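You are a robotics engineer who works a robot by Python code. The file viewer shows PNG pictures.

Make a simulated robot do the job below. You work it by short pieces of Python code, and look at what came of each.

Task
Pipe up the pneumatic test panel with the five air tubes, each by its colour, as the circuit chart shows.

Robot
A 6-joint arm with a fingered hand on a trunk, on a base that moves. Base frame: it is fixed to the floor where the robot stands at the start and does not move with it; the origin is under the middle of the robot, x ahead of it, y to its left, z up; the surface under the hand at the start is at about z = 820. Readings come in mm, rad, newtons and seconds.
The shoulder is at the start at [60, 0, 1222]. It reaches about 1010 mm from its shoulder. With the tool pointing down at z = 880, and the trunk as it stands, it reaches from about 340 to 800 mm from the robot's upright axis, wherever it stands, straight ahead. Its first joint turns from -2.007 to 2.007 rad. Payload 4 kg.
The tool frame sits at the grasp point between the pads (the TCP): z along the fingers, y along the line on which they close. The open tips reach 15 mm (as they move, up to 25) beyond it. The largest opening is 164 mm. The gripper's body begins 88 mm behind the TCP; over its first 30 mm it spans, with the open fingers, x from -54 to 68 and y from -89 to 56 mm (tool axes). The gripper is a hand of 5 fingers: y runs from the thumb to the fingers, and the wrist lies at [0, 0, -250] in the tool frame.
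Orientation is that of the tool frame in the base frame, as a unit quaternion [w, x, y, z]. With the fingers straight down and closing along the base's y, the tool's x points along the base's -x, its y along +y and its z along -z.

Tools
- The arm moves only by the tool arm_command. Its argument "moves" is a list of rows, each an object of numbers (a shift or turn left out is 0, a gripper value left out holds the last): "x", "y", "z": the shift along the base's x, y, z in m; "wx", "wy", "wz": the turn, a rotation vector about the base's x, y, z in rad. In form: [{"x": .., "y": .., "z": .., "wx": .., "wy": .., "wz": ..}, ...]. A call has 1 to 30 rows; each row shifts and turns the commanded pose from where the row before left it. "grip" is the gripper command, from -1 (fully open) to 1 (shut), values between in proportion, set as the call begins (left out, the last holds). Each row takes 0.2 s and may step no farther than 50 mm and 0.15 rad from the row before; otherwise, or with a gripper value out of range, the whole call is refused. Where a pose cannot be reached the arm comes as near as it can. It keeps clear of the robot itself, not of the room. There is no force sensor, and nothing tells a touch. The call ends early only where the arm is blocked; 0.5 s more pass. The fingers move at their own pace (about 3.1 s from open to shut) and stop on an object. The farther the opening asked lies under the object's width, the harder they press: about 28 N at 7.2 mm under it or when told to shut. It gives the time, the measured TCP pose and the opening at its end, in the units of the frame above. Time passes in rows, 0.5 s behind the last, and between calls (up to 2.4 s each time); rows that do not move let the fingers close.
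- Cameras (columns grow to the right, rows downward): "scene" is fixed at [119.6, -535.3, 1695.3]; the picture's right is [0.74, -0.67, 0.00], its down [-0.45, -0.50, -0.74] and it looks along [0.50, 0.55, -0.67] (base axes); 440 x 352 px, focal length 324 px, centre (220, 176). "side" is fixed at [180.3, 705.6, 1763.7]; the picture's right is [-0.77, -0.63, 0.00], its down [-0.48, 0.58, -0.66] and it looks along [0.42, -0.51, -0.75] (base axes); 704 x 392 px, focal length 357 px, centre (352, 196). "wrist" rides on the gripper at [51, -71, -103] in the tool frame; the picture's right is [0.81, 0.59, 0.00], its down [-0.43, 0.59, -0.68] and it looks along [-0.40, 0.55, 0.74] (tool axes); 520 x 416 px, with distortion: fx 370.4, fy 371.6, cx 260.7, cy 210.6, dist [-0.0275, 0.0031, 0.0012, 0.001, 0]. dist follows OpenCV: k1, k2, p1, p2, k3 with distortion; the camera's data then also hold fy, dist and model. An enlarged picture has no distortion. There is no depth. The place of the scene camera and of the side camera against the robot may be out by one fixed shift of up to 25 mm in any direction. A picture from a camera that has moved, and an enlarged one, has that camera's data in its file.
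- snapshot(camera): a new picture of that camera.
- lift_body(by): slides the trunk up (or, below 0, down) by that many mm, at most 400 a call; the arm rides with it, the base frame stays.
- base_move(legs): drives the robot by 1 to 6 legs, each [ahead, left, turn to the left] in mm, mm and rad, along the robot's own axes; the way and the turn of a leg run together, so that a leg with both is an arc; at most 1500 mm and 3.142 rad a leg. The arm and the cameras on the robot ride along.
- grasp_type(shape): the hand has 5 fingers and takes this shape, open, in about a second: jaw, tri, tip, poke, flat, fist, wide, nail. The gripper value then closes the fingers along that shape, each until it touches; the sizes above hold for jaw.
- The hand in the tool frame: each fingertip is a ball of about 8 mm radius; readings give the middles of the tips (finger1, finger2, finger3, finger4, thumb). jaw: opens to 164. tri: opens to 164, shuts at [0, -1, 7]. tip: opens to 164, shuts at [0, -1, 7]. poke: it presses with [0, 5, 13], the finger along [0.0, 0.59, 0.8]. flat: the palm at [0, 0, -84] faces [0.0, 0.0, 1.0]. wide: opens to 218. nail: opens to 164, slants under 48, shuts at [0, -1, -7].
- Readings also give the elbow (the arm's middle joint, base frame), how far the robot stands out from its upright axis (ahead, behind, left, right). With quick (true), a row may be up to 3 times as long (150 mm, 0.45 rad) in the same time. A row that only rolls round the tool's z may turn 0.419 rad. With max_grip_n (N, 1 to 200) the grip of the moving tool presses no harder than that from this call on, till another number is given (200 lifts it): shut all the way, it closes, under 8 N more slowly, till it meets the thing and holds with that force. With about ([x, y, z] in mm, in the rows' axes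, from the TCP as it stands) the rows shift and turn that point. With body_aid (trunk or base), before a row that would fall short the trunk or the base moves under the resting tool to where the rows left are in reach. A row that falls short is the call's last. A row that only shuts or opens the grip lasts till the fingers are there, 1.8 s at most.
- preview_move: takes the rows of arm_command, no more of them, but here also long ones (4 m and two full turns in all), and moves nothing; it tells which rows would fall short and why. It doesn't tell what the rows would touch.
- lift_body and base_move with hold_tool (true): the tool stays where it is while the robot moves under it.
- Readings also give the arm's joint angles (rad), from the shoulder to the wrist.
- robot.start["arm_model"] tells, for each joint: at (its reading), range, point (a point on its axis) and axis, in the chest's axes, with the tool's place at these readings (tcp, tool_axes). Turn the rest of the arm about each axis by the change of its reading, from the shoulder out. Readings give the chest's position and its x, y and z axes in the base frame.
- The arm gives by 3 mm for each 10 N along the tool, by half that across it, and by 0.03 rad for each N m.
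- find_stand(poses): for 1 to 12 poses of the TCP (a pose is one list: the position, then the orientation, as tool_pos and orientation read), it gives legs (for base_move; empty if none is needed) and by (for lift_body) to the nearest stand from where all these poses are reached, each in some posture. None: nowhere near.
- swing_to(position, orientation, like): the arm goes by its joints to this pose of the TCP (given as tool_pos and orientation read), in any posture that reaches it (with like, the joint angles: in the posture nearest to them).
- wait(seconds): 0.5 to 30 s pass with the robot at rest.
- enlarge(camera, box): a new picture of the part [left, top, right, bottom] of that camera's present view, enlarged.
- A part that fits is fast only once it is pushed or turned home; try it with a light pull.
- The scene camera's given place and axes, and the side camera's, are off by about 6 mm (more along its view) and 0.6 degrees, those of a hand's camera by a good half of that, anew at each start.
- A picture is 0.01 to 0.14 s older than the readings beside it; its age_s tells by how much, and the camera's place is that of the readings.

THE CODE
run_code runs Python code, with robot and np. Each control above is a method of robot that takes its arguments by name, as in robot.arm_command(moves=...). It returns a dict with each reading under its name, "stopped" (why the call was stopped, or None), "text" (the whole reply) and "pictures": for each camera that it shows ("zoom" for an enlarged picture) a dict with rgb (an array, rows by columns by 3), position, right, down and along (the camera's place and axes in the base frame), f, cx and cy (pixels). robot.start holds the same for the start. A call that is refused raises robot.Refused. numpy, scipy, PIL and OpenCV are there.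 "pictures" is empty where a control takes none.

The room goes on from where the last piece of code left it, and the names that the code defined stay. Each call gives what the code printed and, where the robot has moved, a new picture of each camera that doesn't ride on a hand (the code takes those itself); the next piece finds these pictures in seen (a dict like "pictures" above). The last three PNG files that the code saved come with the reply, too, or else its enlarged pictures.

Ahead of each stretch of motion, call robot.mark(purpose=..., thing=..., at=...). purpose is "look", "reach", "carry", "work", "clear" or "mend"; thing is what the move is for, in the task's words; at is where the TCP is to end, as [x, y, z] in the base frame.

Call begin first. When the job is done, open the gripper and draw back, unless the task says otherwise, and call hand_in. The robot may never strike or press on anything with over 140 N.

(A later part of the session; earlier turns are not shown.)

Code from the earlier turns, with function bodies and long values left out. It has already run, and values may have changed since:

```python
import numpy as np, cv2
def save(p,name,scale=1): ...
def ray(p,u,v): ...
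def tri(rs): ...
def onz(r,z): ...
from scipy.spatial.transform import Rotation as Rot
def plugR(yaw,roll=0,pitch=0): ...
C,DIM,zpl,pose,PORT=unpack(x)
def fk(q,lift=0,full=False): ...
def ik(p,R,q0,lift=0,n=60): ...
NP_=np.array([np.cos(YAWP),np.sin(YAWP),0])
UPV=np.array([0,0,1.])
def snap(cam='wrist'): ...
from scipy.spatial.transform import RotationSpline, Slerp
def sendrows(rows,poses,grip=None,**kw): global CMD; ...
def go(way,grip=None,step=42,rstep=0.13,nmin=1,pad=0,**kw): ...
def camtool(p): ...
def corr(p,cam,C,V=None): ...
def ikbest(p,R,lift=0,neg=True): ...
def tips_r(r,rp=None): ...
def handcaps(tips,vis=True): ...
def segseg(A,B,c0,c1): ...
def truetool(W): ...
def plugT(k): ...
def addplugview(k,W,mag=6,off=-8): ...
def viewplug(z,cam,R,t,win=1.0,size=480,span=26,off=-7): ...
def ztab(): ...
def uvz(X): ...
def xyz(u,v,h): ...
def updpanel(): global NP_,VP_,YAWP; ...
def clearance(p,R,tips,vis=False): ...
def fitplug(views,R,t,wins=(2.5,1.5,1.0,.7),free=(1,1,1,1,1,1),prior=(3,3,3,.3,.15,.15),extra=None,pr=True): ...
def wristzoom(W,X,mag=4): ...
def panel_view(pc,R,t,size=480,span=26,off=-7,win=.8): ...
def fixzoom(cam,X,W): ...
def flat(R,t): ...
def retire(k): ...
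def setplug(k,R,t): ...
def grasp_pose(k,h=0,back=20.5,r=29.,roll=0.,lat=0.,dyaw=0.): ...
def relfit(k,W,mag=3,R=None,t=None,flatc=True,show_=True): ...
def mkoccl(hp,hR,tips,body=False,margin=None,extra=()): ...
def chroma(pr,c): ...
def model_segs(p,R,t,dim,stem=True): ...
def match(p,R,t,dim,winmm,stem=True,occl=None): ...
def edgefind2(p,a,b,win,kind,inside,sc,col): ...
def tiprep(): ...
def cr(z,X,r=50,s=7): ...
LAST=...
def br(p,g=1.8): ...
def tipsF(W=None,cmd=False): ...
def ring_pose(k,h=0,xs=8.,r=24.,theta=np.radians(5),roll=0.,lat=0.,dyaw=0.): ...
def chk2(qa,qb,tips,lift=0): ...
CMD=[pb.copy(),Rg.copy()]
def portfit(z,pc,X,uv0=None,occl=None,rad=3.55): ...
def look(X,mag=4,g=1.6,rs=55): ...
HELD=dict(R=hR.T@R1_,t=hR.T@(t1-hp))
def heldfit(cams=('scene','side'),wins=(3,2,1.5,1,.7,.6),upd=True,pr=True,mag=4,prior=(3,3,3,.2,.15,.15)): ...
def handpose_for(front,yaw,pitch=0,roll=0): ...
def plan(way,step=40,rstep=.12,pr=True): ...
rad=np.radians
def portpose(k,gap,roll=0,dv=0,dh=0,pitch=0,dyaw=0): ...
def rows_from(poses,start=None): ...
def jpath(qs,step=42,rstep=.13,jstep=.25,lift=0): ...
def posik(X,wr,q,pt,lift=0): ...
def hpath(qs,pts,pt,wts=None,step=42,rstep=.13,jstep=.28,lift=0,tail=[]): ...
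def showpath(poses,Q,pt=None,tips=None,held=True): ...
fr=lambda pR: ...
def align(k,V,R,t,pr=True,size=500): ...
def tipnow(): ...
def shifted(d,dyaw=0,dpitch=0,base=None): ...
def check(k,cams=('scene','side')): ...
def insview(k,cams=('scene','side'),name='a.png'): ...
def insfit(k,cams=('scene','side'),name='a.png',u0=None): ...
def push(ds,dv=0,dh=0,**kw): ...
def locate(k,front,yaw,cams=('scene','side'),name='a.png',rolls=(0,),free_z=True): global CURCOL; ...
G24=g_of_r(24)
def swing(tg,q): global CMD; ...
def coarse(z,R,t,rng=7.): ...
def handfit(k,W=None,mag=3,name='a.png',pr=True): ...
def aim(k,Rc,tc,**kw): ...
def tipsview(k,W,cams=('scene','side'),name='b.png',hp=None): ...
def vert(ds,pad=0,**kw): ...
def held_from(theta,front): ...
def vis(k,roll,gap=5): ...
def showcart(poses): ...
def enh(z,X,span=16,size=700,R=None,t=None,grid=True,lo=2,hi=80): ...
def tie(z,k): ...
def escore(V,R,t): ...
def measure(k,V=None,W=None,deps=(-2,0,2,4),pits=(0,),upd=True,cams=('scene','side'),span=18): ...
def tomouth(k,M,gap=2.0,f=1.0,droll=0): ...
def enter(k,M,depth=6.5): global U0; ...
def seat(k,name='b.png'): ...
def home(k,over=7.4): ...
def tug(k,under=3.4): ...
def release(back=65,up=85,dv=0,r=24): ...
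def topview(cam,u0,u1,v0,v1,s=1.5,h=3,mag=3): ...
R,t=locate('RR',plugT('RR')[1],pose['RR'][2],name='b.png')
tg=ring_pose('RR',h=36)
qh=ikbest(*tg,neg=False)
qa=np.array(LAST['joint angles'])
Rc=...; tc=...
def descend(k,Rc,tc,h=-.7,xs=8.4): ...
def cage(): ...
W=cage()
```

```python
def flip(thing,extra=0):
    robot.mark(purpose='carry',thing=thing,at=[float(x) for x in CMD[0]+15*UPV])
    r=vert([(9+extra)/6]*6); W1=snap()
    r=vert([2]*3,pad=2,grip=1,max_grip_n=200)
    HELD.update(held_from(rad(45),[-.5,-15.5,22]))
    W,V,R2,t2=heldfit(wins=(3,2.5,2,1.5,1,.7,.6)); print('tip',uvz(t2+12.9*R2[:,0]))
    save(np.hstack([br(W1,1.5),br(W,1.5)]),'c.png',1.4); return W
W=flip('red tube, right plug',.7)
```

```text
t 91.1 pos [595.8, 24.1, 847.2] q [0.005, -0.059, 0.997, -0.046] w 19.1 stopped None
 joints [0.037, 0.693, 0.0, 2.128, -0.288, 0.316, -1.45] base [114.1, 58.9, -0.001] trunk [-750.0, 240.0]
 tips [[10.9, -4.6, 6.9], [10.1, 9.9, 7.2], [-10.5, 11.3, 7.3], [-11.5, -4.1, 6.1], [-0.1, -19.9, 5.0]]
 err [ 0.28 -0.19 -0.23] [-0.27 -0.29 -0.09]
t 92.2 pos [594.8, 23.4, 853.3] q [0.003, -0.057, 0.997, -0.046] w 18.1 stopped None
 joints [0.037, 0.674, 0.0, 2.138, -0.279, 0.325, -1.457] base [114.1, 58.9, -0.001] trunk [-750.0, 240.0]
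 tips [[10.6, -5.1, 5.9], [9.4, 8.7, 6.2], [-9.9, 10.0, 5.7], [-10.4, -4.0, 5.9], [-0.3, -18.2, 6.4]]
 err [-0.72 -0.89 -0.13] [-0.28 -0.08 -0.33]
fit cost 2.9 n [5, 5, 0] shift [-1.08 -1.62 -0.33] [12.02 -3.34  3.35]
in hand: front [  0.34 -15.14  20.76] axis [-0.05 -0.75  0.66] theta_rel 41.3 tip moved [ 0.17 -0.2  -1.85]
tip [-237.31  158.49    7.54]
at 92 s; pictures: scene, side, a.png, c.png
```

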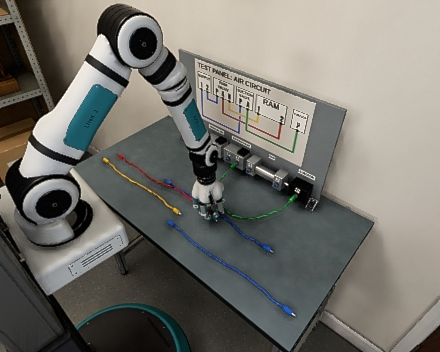

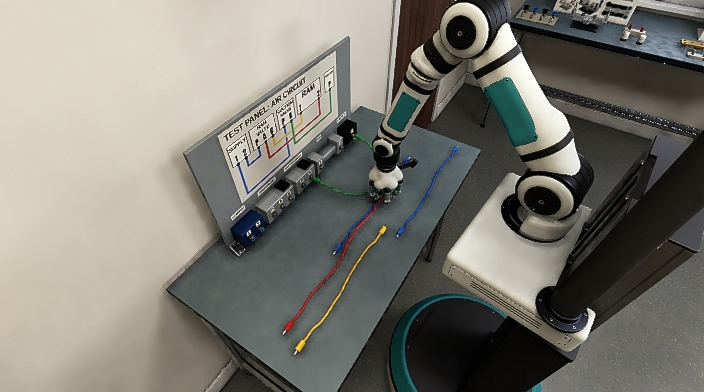

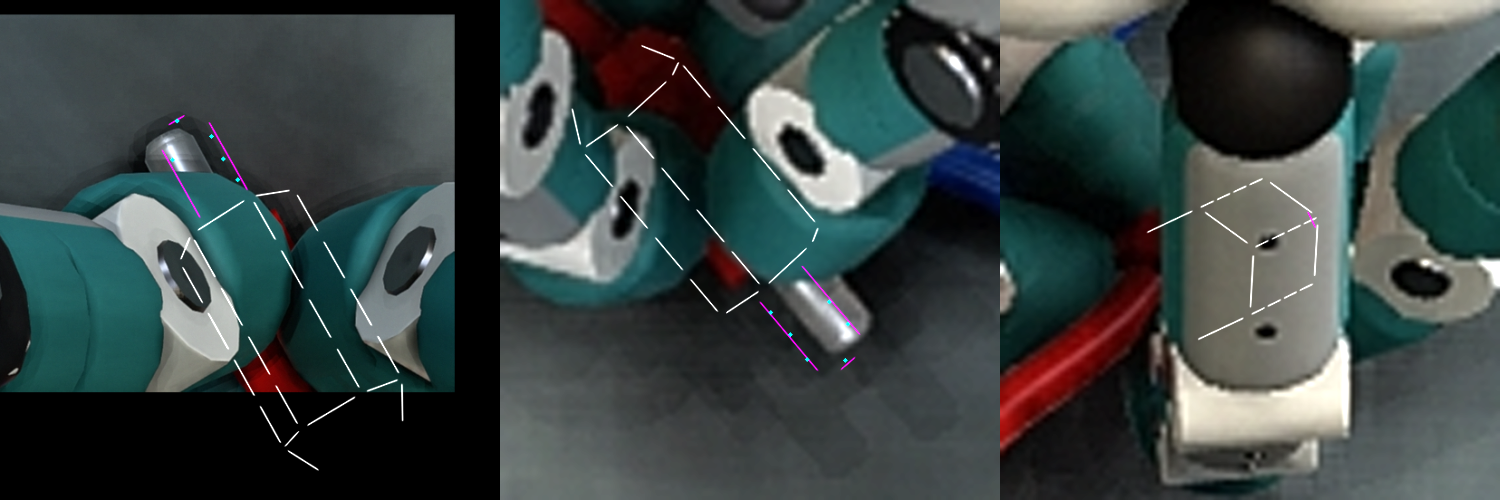

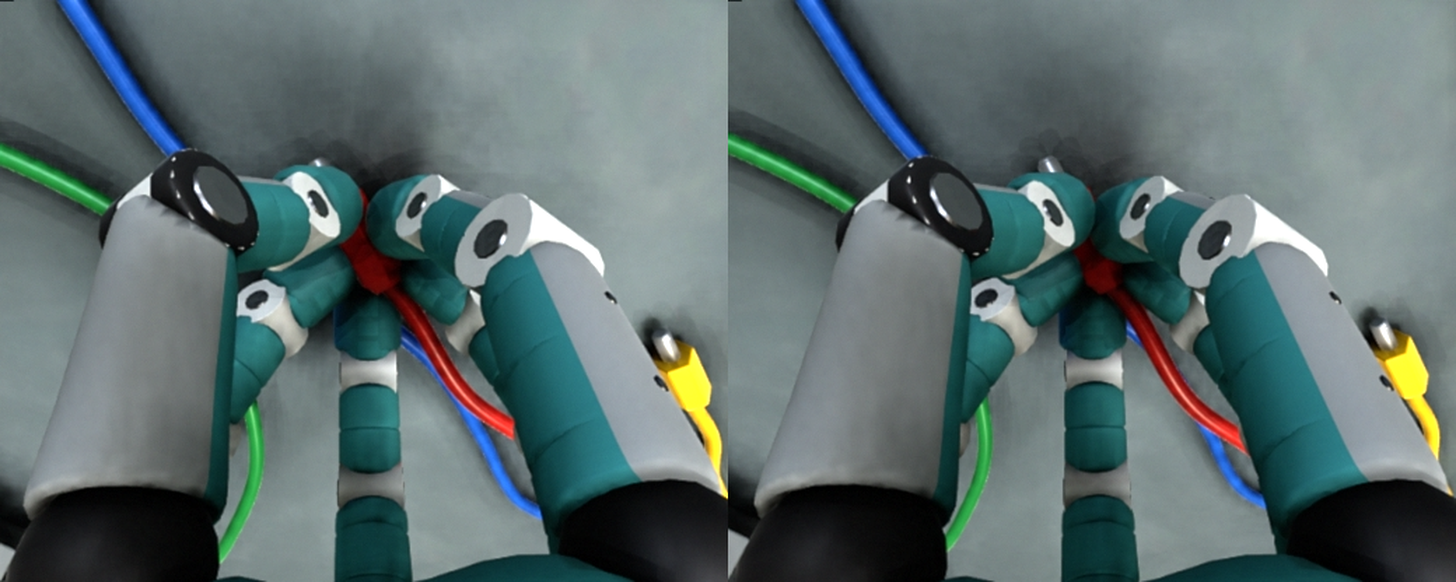

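```python
W=snap(); hp,hR=camtool(W); X=hp+hR@np.array([0,-12,15]); V=[wristzoom(W,X,3)]+[fixzoom(c,X,W) for c in('scene','side')]
EE=[enh(z,X,30,700,hi=99.5,lo=0) for z in V[:2]]; save(np.hstack([e[0] for e in EE]),'a.png')
```

```text
at 92 s; pictures: a.png
```

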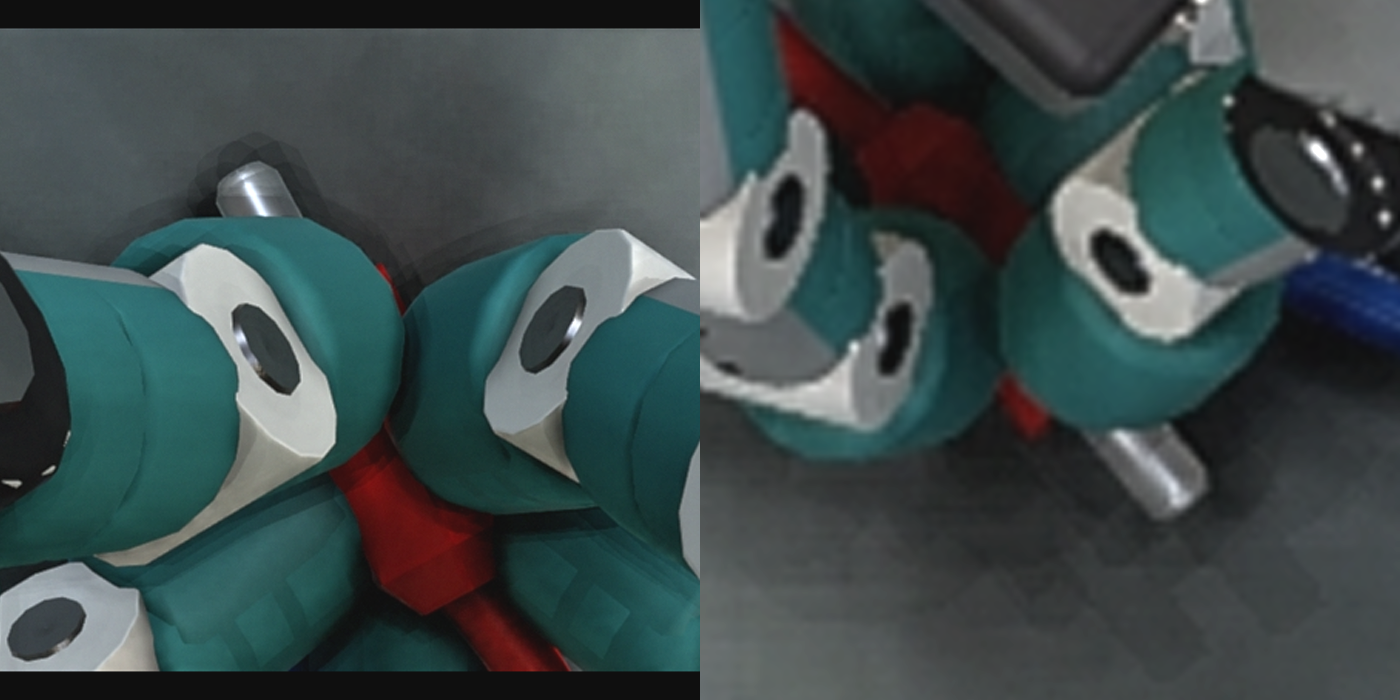

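```python
tipX,e1=tri([ray(V[0],*EE[0][1](243,182)),ray(V[1],*EE[1][1](1184-700,498))])
tailX,e2=tri([ray(V[0],*EE[0][1](447,578)),ray(V[1],*EE[1][1](890-700,135))])
a=(tipX-tailX); print(e1,e2,np.linalg.norm(a)); a/=np.linalg.norm(a)
ah=hR.T@a; print('tip in hand',hR.T@(tipX-hp),'axis',ah,np.degrees(np.arcsin(ah[2])),'tip uvz',uvz(tipX))
R=plugR(np.arctan2(a[1],a[0]),0,-np.arcsin(a[2])); t=tipX-12.9*a
R,t=fitplug(V,R,t,wins=(1.2,.9,.7,.6),prior=(1,1,1,.15,.04,.04))
HELD.update(R=hR.T@R,t=hR.T@(t-hp)); print(HELD,np.degrees(np.arcsin(HELD['R'][2,0])))
save(np.hstack([br(panel_view(z,R,t,600,span=28,off=-8),1.5) for z in V[:2]]),'a.png')
for k in('R2',):
  for pit in(0,-4):
    p,R_=portpose(k,-12.9,pitch=rad(pit)); print(k,ikbest(p,R_,neg=True),clearance(p,R_,LAST['fingertips']),clearance(p,R_,LAST['fingertips'],vis=True),clearance(p,R_,tips_r(24)))
```

```text
[0.2, 0.2] [0.89, 0.89] 39.090681941287265
tip in hand [ -1.49 -25.17  25.88] axis [ 0.06 -0.86  0.51] 30.816061397022395 tip uvz [-236.15  158.45   10.95]
fit cost 1.2 n [4, 4, 0] shift [ 0.09  0.13 -0.55] [-0.56  0.63  0.4 ]
{'R': array([[ 0.06, -1.  ,  0.02],
       [-0.85, -0.06, -0.52],
       [ 0.52,  0.01, -0.85]]), 't': array([ -2.55, -13.84,  19.93])} 31.452889261403104
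R2 [ 0.27  0.87  0.    1.72 -1.78 -0.24 -1.74] (-1.5, 14, 46.6) (-3.8, 22, 44.3) (0.1, 14, 40.2)
R2 [ 0.28  0.87  0.    1.76 -1.36 -0.27 -2.17] (-1.9, 14, 43.7) (-4.2, 22, 41.4) (-0.7, 14, 37.0)
at 92 s; pictures: a.png
```

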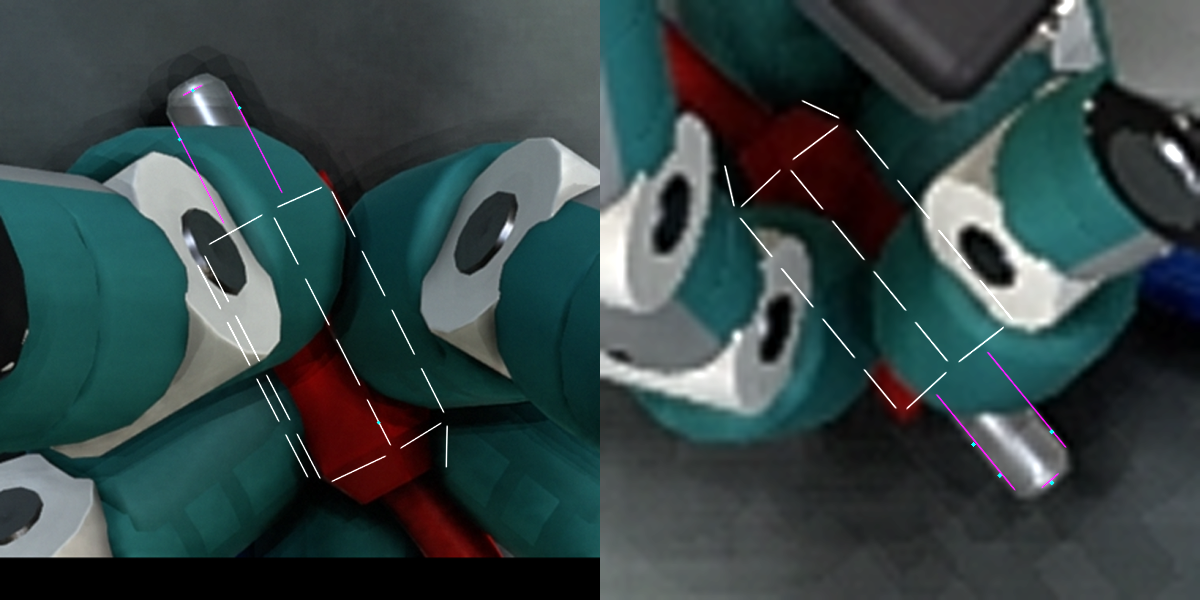

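```python
tg=(CMD[0]-14*NP_-6.5*UPV,CMD[1])
robot.mark(purpose='mend',thing='red tube, right plug',at=[float(x) for x in tg[0]])
r=go([(CMD[0]-10*NP_-1*UPV,CMD[1]),tg],step=7)
r=vert([0,0,0,1.5,1.5],grip=G24)
pose['RR0']=pose['RR'].copy(); retire('RR'); pose['RR'][:2]+=(-14*NP_)[:2]
W=snap(); Rc,tc=handfit('RR',W); tipsview('RR',W); save(br(W,1.3),'c.png',2)
```

```text
t 93.3 pos [581.4, 22.5, 846.3] q [0.003, -0.059, 0.997, -0.046] w 18.1 stopped None
 joints [0.042, 0.677, 0.0, 2.173, -0.314, 0.288, -1.426] base [114.1, 58.9, -0.001] trunk [-750.0, 240.0]
 tips [[10.6, -5.1, 5.9], [9.4, 8.7, 6.2], [-9.9, 10.0, 5.7], [-10.4, -4.0, 5.9], [-0.3, -18.2, 6.4]]
 err [-0.22 -0.14 -0.63] [-0.28 -0.07 -0.1 ]
t 95.3 pos [582.0, 22.2, 848.2] q [0.003, -0.058, 0.997, -0.044] w 31.4 stopped None
 joints [0.042, 0.67, 0.0, 2.173, -0.307, 0.293, -1.433] base [114.1, 58.9, -0.001] trunk [-750.0, 240.0]
 tips [[22.7, -7.1, 5.9], [14.5, 18.9, 6.6], [-15.0, 20.1, 6.8], [-22.2, -7.5, 6.7], [0.4, -23.8, 7.2]]
 err [ 0.38 -0.44 -1.73] [-0.05 -0.06 -0.21]
fit cost 5.8 n [9] shift [ 1.32  0.81 -0.36] [-3.56 -0.15 -5.94]
 vs fixed cams: as read [ 0.11  3.7  -0.28] in commanded frame [ 0.47  4.14 -0.35] ypr [-88.8   -0.22  -3.16] was yaw -83.2
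at 95 s; pictures: scene, side, a.png, b.png, c.png
```

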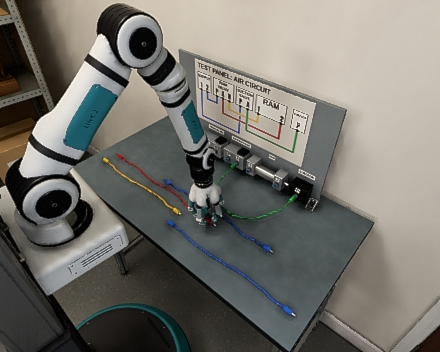

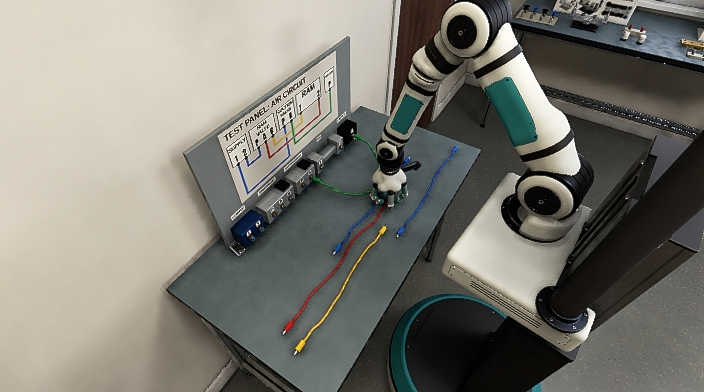

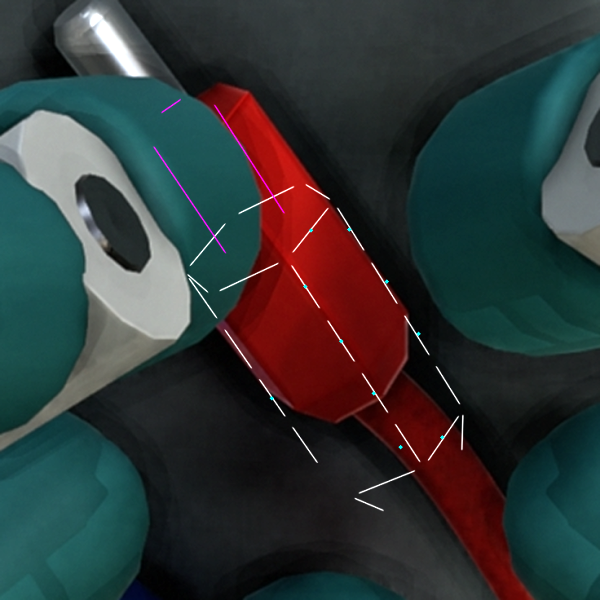

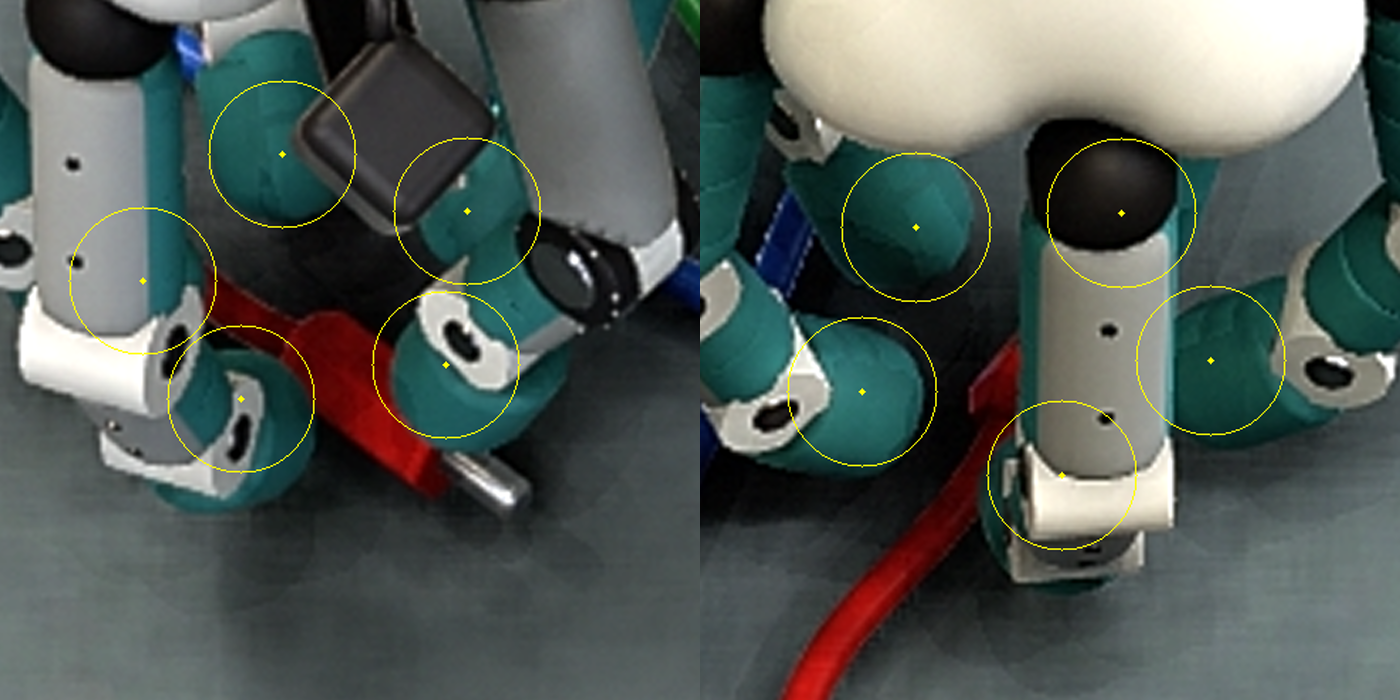

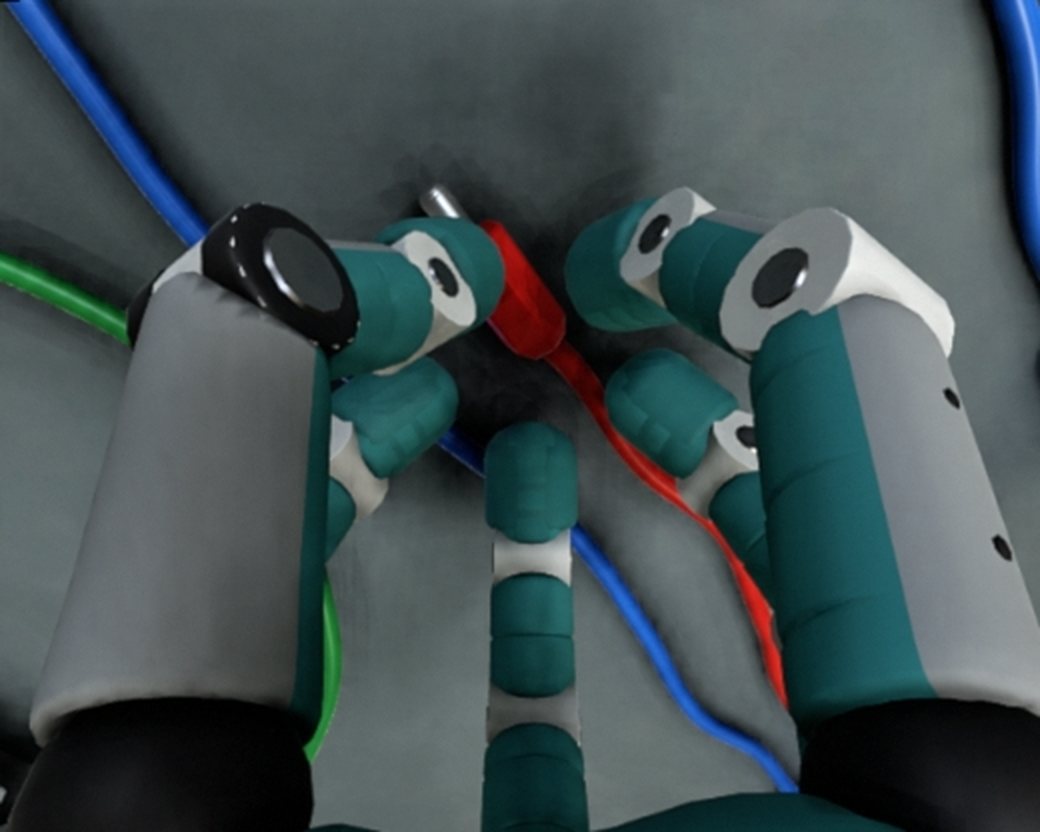

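```python
def handfit2(k,W,t0,yaw,cams=(),mag=3,name='a.png',stem=True):
    R=plugR(yaw); t=np.array(t0,float); z=wristzoom(W,t-8*R[:,0],mag); z['stem']=stem; z0=t[2]
    ex=lambda R_,t_:np.array([(t_[2]-z0)/.8,R_[2,0]/.01])
    R,t=fitplug([z],R,t,wins=(2,1.5,1,.7,.6),extra=ex,prior=(2,2,2,.08,.1,.08)); ims=[br(panel_view(z,R,t,600),1.4)]
    hp,hR=camtool(W); Rc,tc=CMD[1]@hR.T@R,CMD[1]@hR.T@(t-hp)+CMD[0]
    print(' as read',t,'commanded frame',tc,'ypr',Rot.from_matrix(Rc).as_euler('ZYX',degrees=True))
    for c in cams:
        z=fixzoom(c,t,W); R1,t1=fitplug([z],R,np.r_[t[:2],zpl],wins=(2,1.5,1,.7),extra=flat,prior=(2,2,2,.08,.1,.08)); print(' ',c,t1,Rot.from_matrix(R1).as_euler('ZYX',degrees=True)); ims.append(br(panel_view(z,R1,t1,600),1.4))
    save(np.hstack(ims),name); return Rc,tc
Wc=corr(W,'wrist',C); tp=onz(ray(Wc,431/2,194/2),zpl); tl=onz(ray(Wc,545/2,345/2),zpl); a=(tp-tl)/np.linalg.norm(tp-tl); print(np.linalg.norm(tp-tl),np.degrees(np.arctan2(a[1],a[0])))
Rc,tc=handfit2('RR',W,tp-12.9*a,np.arctan2(a[1],a[0]),cams=('scene',))
```

```text
40.329650487997206 -85.49983897685787
fit cost 3.3 n [16] shift [ 1.17 -0.62  0.69] [-0.57  0.14  0.37]
 as read [584.81  -1.52 826.37] commanded frame [585.22  -1.08 826.28] ypr [-84.83   0.21  -0.73]
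fit cost 1.1 n [15] shift [-0.17  0.2   0.  ] [-1.05 -0.05  0.05]
  scene [585.01  -1.33 825.73] [-85.07   0.1   -1.62]
at 95 s; pictures: a.png
```

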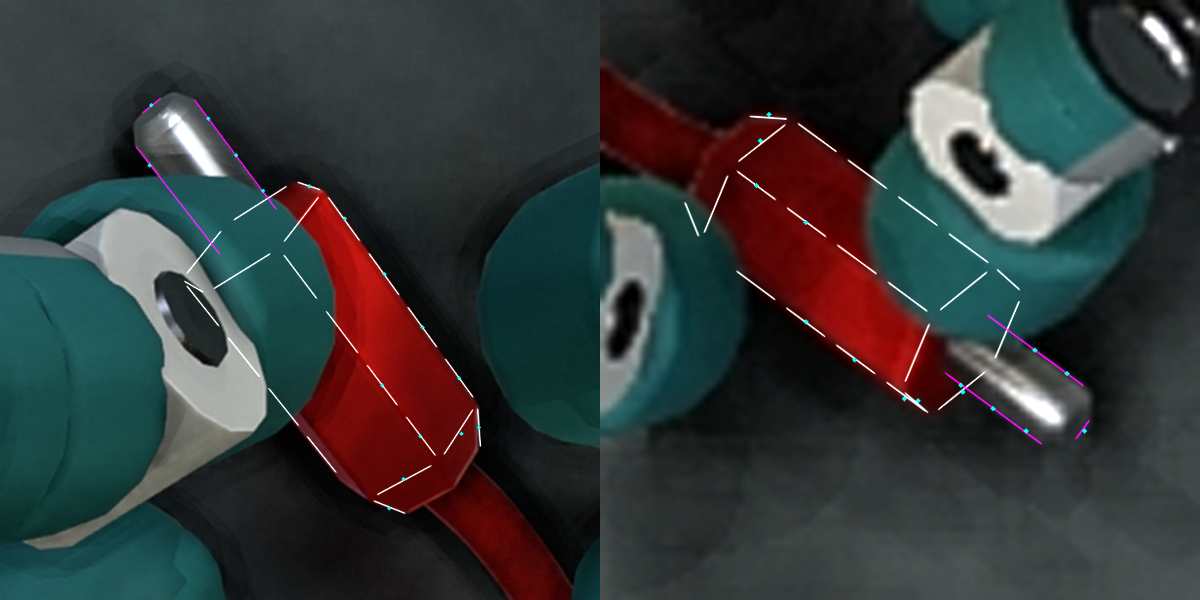

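```python
setplug('RR',Rc,tc)
TH=rad(6.5)
def descend(k,Rc,tc,h=-2.0,xs=8.6,theta=None):
    tg=aim(k,Rc,tc,h=h,xs=xs,theta=theta or TH); H=CMD[0][2]-tg[0][2]; hs=[x for x in (H*.8,H*.5) if x>13]+[min(9.5,H-1),5,2.2,0]
    sl=Slerp([0,1],Rot.from_matrix([CMD[1],tg[1]])); poses=[]
    for x in hs:
        f=min(1,(H-x)/max(H-9.5,1)); p=CMD[0]+(tg[0]-CMD[0])*f; p[2]=tg[0][2]+x; poses.append((p,sl(f).as_matrix()))
    r=sendrows(rows_from(poses),poses); W=snap(); tipsview(k,W); save(br(W,1.5),'c.png',2); return W
robot.mark(purpose='mend',thing='red tube, right plug',at=[float(x) for x in aim('RR',Rc,tc,h=-2,theta=TH)[0]])
W=descend('RR',Rc,tc)
```

```text
t 96.2 pos [583.6, 14.0, 839.2] q [0.004, -0.045, 0.997, -0.057] w 31.9 stopped None
 joints [0.047, 0.705, 0.0, 2.154, -0.405, 0.288, -1.319] base [114.1, 58.9, -0.001] trunk [-750.0, 240.0]
 tips [[22.7, -7.1, 5.9], [14.5, 18.9, 6.6], [-15.0, 20.1, 6.8], [-22.2, -7.5, 6.7], [0.4, -23.8, 7.2]]
 err [-0.18 -0.9   2.28] [-0.04 -0.17  0.01]
at 96 s; pictures: scene, side, b.png, c.png
```

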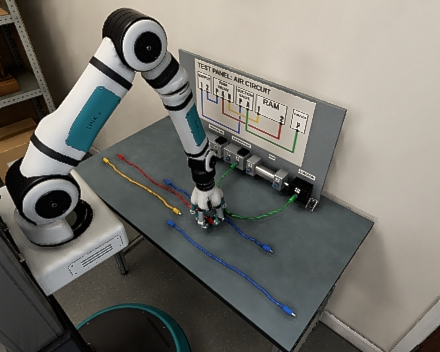

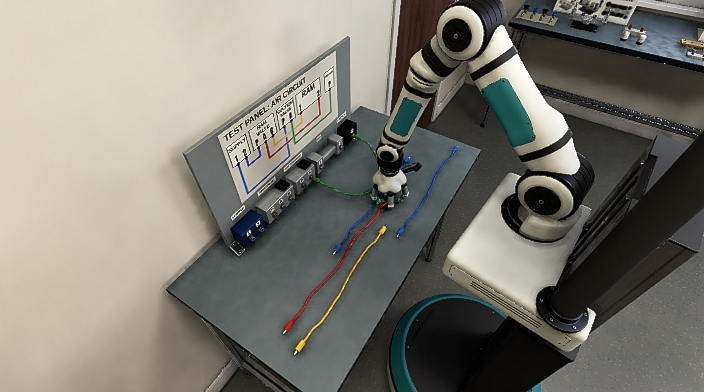

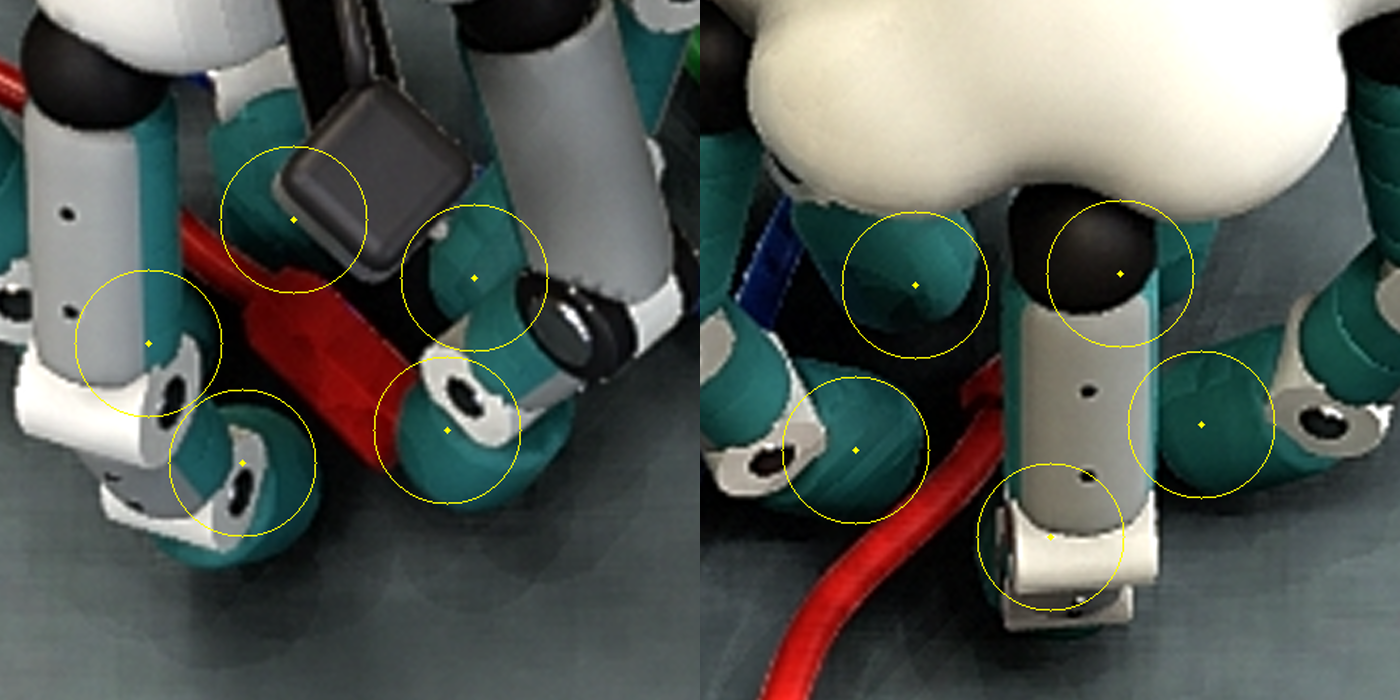

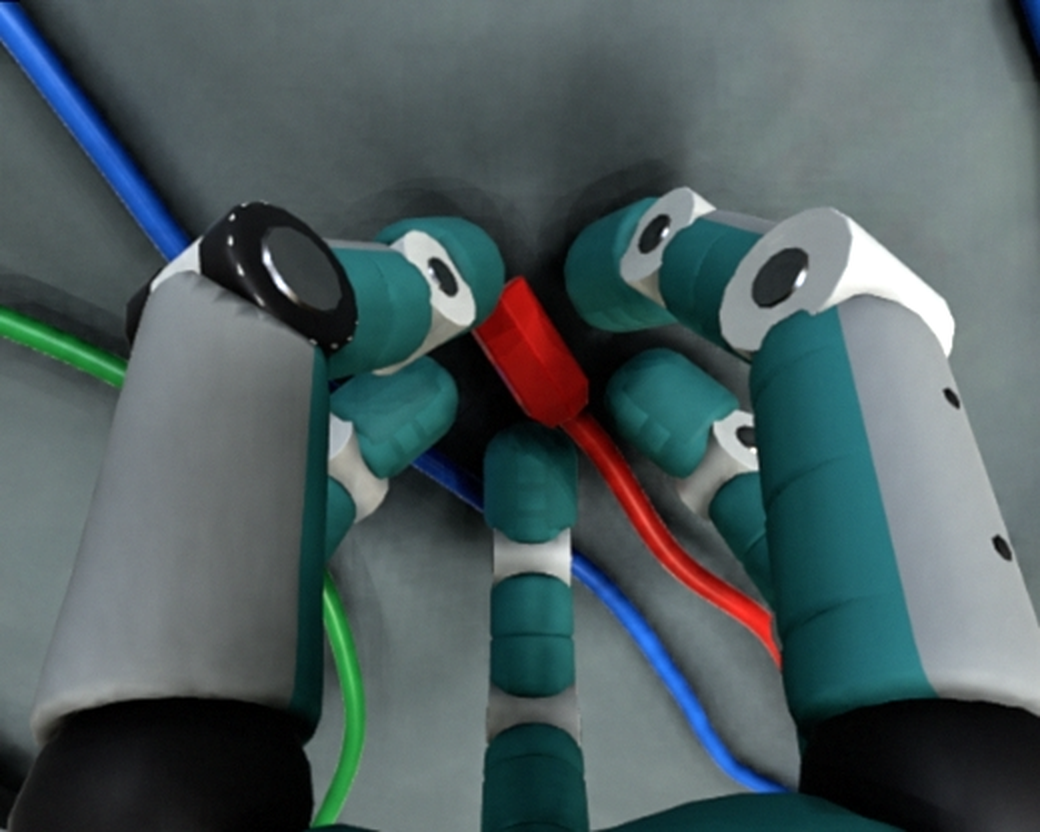

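```python
def ringfit(W,theta=20,front=(0,-14,13.5),name='a.png'):
    hp,hR=camtool(W); H=held_from(rad(theta),front); R,t=hR@H['R'],hR@H['t']+hp; z=wristzoom(W,t-12*R[:,0],3); z['stem']=False
    R,t=fitplug([z],R,t,wins=(2,1.5,1,.7,.6),prior=(2,1.5,1,.1,.08,.06),pr=False); Rh,th=hR.T@R,hR.T@(t-hp)
    print('front',th,'theta',np.degrees(np.arcsin(Rh[2,0])).round(1),'axis',Rh[:,0]); print(' tips in plug axes',((np.array(LAST['fingertips'])-th)@Rh).round(1).tolist())
    if name: save(br(panel_view(z,R,t,600,off=-12),1.5),name)
    return Rh,th
ringfit(W,name=None)
W=cage(); ringfit(W); save(br(W,1.5),'c.png',2)
```

```text
front [  0.4  -14.11  12.04] theta 16.1 axis [ 0.05 -0.96  0.28]
 tips in plug axes [[-7.4, -22.7, 3.8], [-32.5, -15.6, -4.1], [-35.0, 13.8, -4.4], [-8.9, 22.2, 3.5], [8.0, 0.3, 7.3]]
t 98.0 pos [584.0, 14.4, 839.2] q [0.002, -0.045, 0.997, -0.059] w 20.8 stopped None
 joints [0.045, 0.705, 0.0, 2.152, -0.412, 0.29, -1.311] base [114.1, 59.0, -0.001] trunk [-750.0, 240.0]
 tips [[13.0, -3.2, 7.2], [10.2, 13.4, 6.3], [-10.0, 11.8, 7.4], [-12.5, -3.4, 7.1], [0.4, -23.8, 7.2]]
 err [ 0.22 -0.5   2.28] [-0.28  0.05 -0.01]
front [ -0.01 -12.41  11.08] theta 12.1 axis [-0.03 -0.98  0.21]
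 tips in plug axes [[-10.2, -12.6, 2.7], [-26.5, -9.5, -0.1], [-24.2, 10.5, -2.1], [-9.3, 12.8, 1.2], [10.3, -0.3, 6.2]]
at 98 s; pictures: scene, side, a.png, c.png
```

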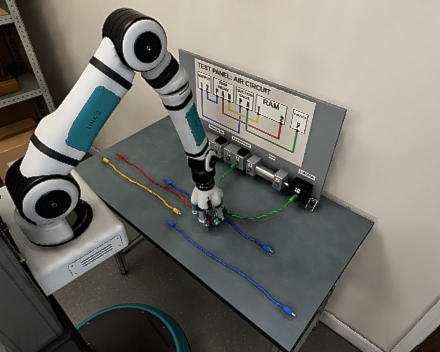

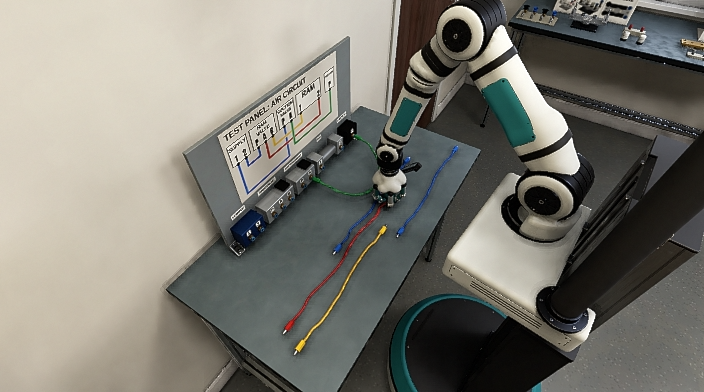

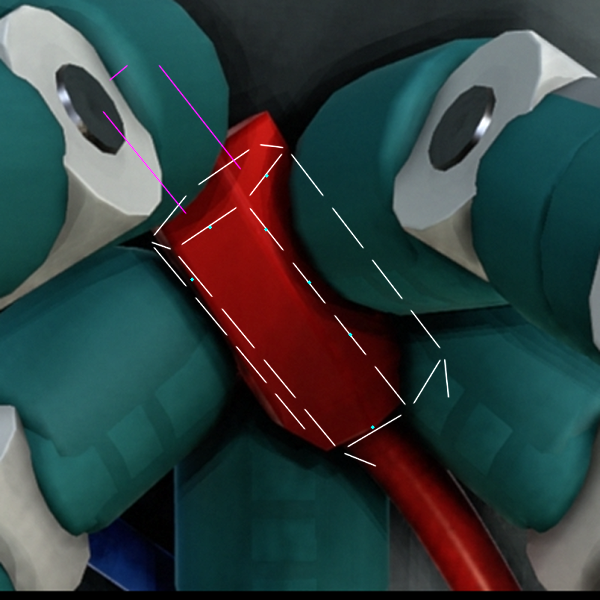

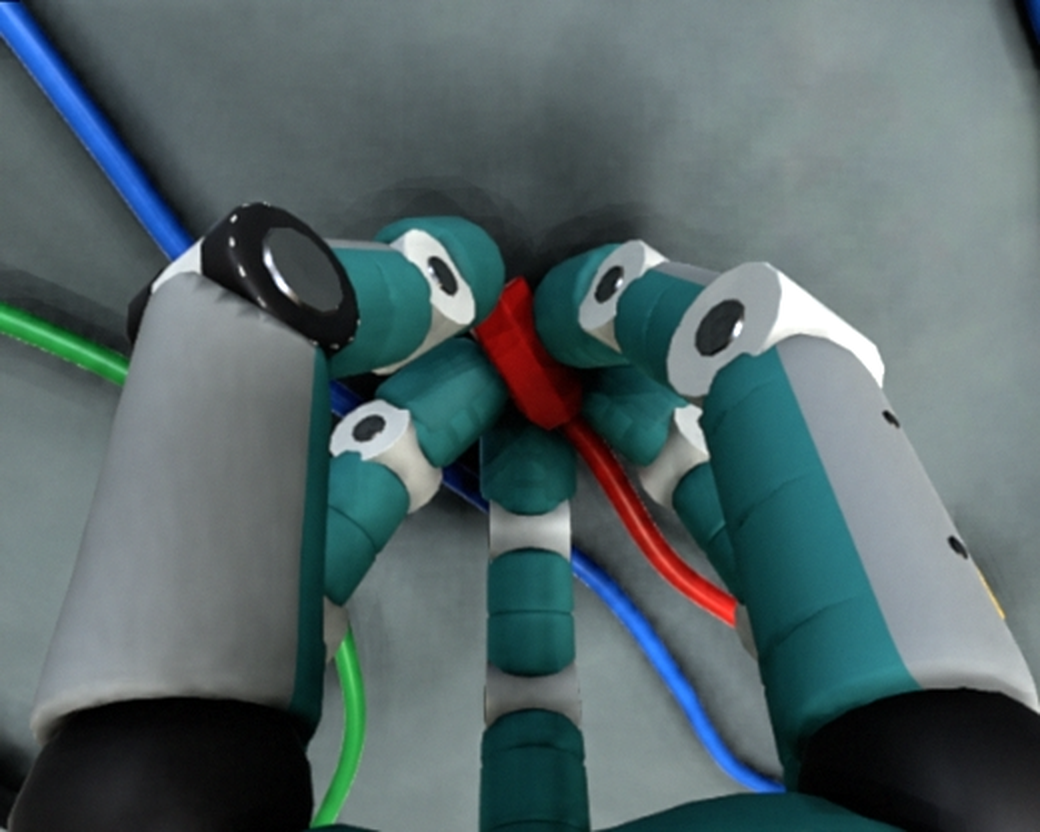

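```python
W=flip('red tube, right plug',.3)
```

```text
t 99.4 pos [584.5, 15.6, 846.1] q [0.003, -0.047, 0.997, -0.056] w 20.2 stopped None
 joints [0.047, 0.684, 0.0, 2.162, -0.38, 0.3, -1.344] base [114.1, 58.9, -0.001] trunk [-750.0, 240.0]
 tips [[13.0, -3.2, 7.2], [10.5, 12.2, 7.4], [-10.0, 11.8, 7.4], [-12.5, -3.4, 7.1], [0.4, -23.8, 7.2]]
 err [ 0.72  0.7  -0.12] [ 0.07 -0.03  0.23]
t 100.5 pos [583.4, 16.0, 851.8] q [0.003, -0.047, 0.997, -0.056] w 18.7 stopped None
 joints [0.045, 0.667, 0.0, 2.168, -0.368, 0.311, -1.356] base [114.1, 58.9, -0.001] trunk [-750.0, 240.0]
 tips [[10.8, -4.4, 5.0], [9.1, 7.3, 5.4], [-9.0, 7.1, 4.8], [-10.3, -4.6, 5.2], [-0.2, -10.0, -0.3]]
 err [-0.38  1.1  -0.42] [ 0.07 -0.03  0.23]
fit cost 20.6 n [12, 13, 0] shift [-0.02 -1.28 -2.22] [19.84  4.82  8.48]
in hand: front [ -1.6  -13.16  24.01] axis [-0.16 -0.66  0.74] theta_rel 47.5 tip moved [-3.15  2.98  2.4 ]
tip [-246.76  153.62    3.54]
at 101 s; pictures: scene, side, a.png, c.png
```

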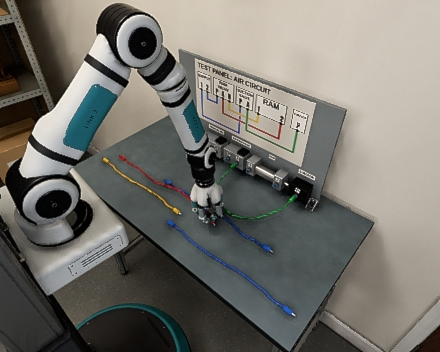

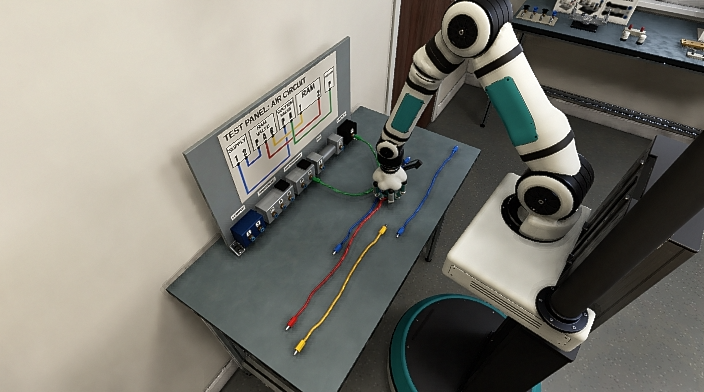

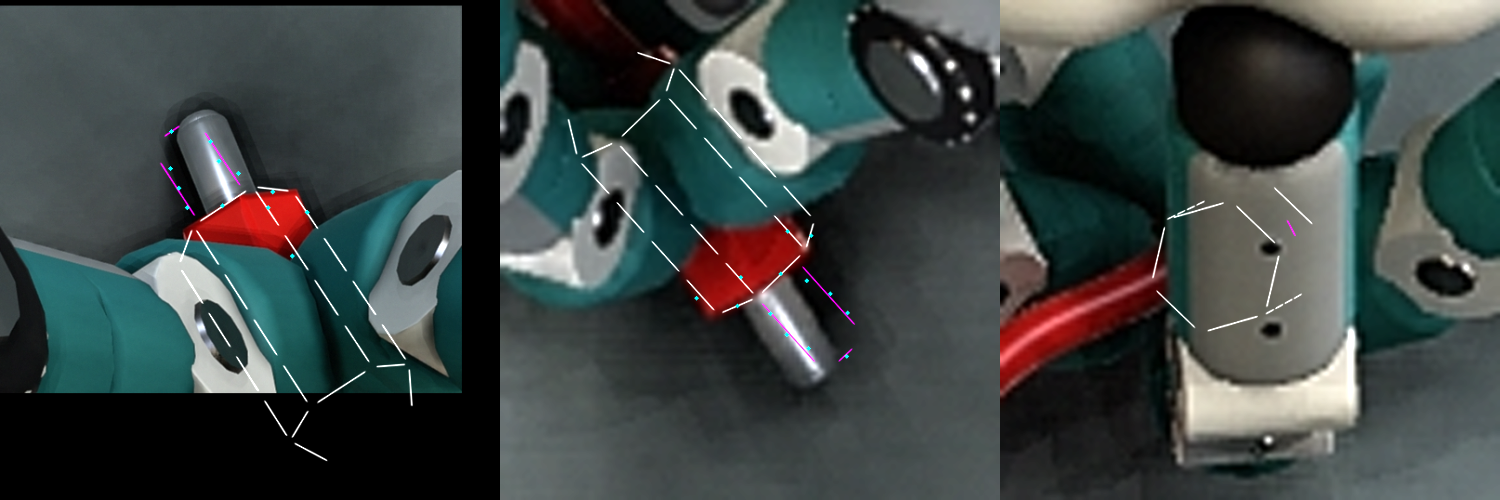

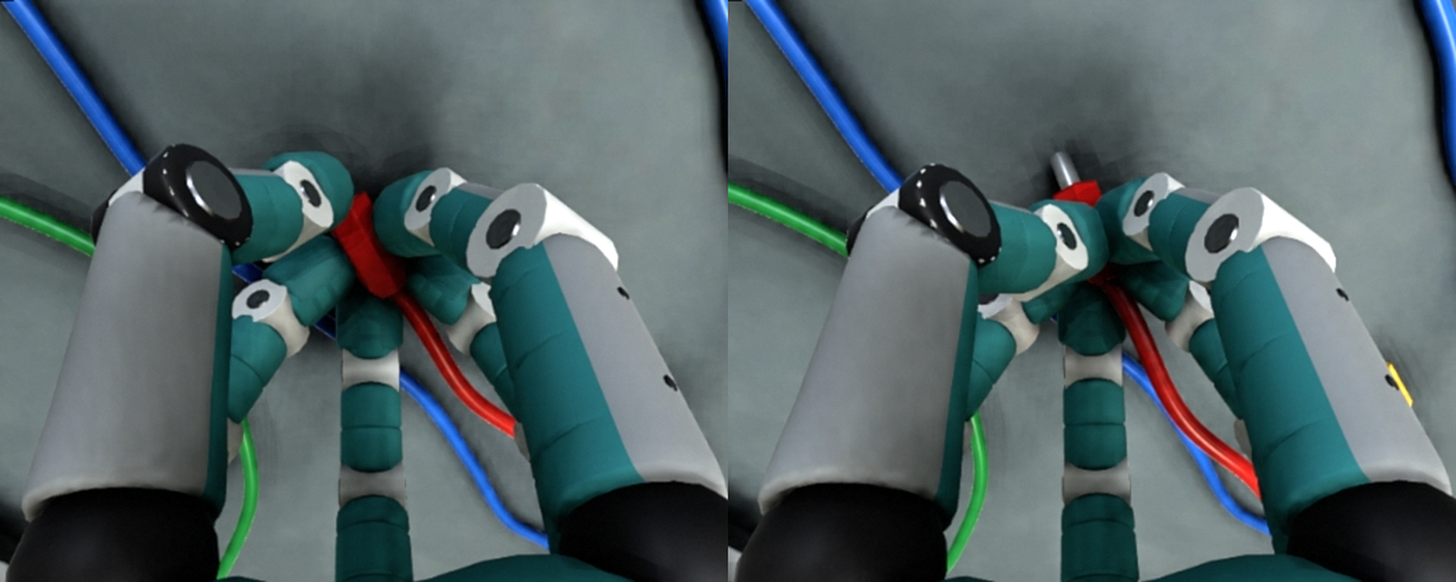

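```python
HELD.update(held_from(rad(49),[0,-14,24]))
W,V,R2,t2=heldfit(wins=(1.5,1,.7,.6),prior=(1.5,1.5,1.5,.15,.06,.06))
def cross_plan(k,mids,roll,gap=12,seed=None,wq=None):
    """carry that flexes the wrist straight through to the j5<0 posture"""
    q0,e=ik(*CMD,np.array(LAST['joint angles'])); tg=portpose(k,gap,roll=roll); q2=ikbest(*tg,neg=True)
    q1,e=ik(*portpose(k,58,roll=roll,dh=16,pitch=rad(4),dyaw=rad(8)*np.sign(q0[6])),q2)
    qa,e=ik(CMD[0]+24*UPV,CMD[1],q0)
    poses,Q=hpath([q0,qa]+[None]*len(mids)+[q1,q2],[fr(CMD),fr(fk(qa))]+list(mids)+[fr(fk(q1)),fr(tg)],HELD['t'],step=38,rstep=.125,jstep=.25); poses[-1]=tg
    showpath(poses,Q); rows=rows_from(poses); print(robot.preview_move(moves=rows)['text'][:150]); return rows,poses
rows,poses=cross_plan('R2',[xyz(-205,175,115),xyz(-125,150,160)],rad(5))
```

```text
fit cost 8.6 n [11, 12, 0] shift [ 0.17  1.33 -1.77] [ 1.69 -0.64 -0.86]
in hand: front [ -1.1  -12.9   25.18] axis [ 0.02 -0.66  0.75] theta_rel 48.4 tip moved [-0.9   0.99  1.08]
[-248.  163.   28.] [-87.  42.] [-0.33  0.35 -1.38] (200.8, 9, 37.0)
[-243.  166.   59.] [-79.  41.] [-0.33  0.34 -1.48] (204.3, 9, 67.5)
[-233.  170.   80.] [-70.  41.] [-0.33  0.31 -1.58] (204.9, 9, 87.5)
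[-221.  174.   96.] [-62.  39.] [-0.34  0.27 -1.67] (205.9, 9, 103.1)
[-210.  175.  110.] [-54.  37.] [-0.35  0.22 -1.77] (203.7, 10, 115.5)
[-198.  174.  121.] [-47.  34.] [-0.35  0.17 -1.88] (201.5, 10, 125.5)
[-184.  171.  133.] [-40.  31.] [-0.36  0.11 -1.98] (197.3, 10, 134.9)
[-168.  166.  143.] [-34.  27.] [-0.38  0.05 -2.09] (190.4, 10, 143.5)
[-152.  161.  152.] [-29.  23.] [-0.39 -0.02 -2.19] (183.0, 11, 150.4)
[-136.  155.  158.] [-23.  19.] [-0.4  -0.09 -2.3 ] (173.6, 11, 154.7)
[-123.  149.  160.] [-18.  15.] [-0.42 -0.16 -2.41] (164.9, 11, 154.9)
[-112.  138.  152.] [-13.  12.] [-0.45 -0.25 -2.53] (154.6, 11, 145.2)
[-101.  119.  129.] [-9.  9.] [-0.48 -0.35 -2.65] (135.6, 11, 121.4)
[-91. 100. 102.] [-5.  7.] [-0.52 -0.44 -2.74] (112.9, 11, 92.7)
[-74.  86.  75.] [-2.  4.] [-0.57 -0.52 -2.79] (87.3, 11, 64.0)
[-42.  82.  59.] [4. 1.] [-0.71 -0.57 -2.75] (54.4, 11, 46.5)
[-25.  83.  55.] [7. 0.] [-0.8  -0.59 -2.72] (37.5, 11, 40.8)
every row is in reach
fingertips at the last pose, as now bent (base frame): [[799.0, -69.0, 881.0], [792.0, -68.0, 871.0], [789.0, -50.0, 873.0], [79
at 101 s; pictures: scene, side, a.png
```

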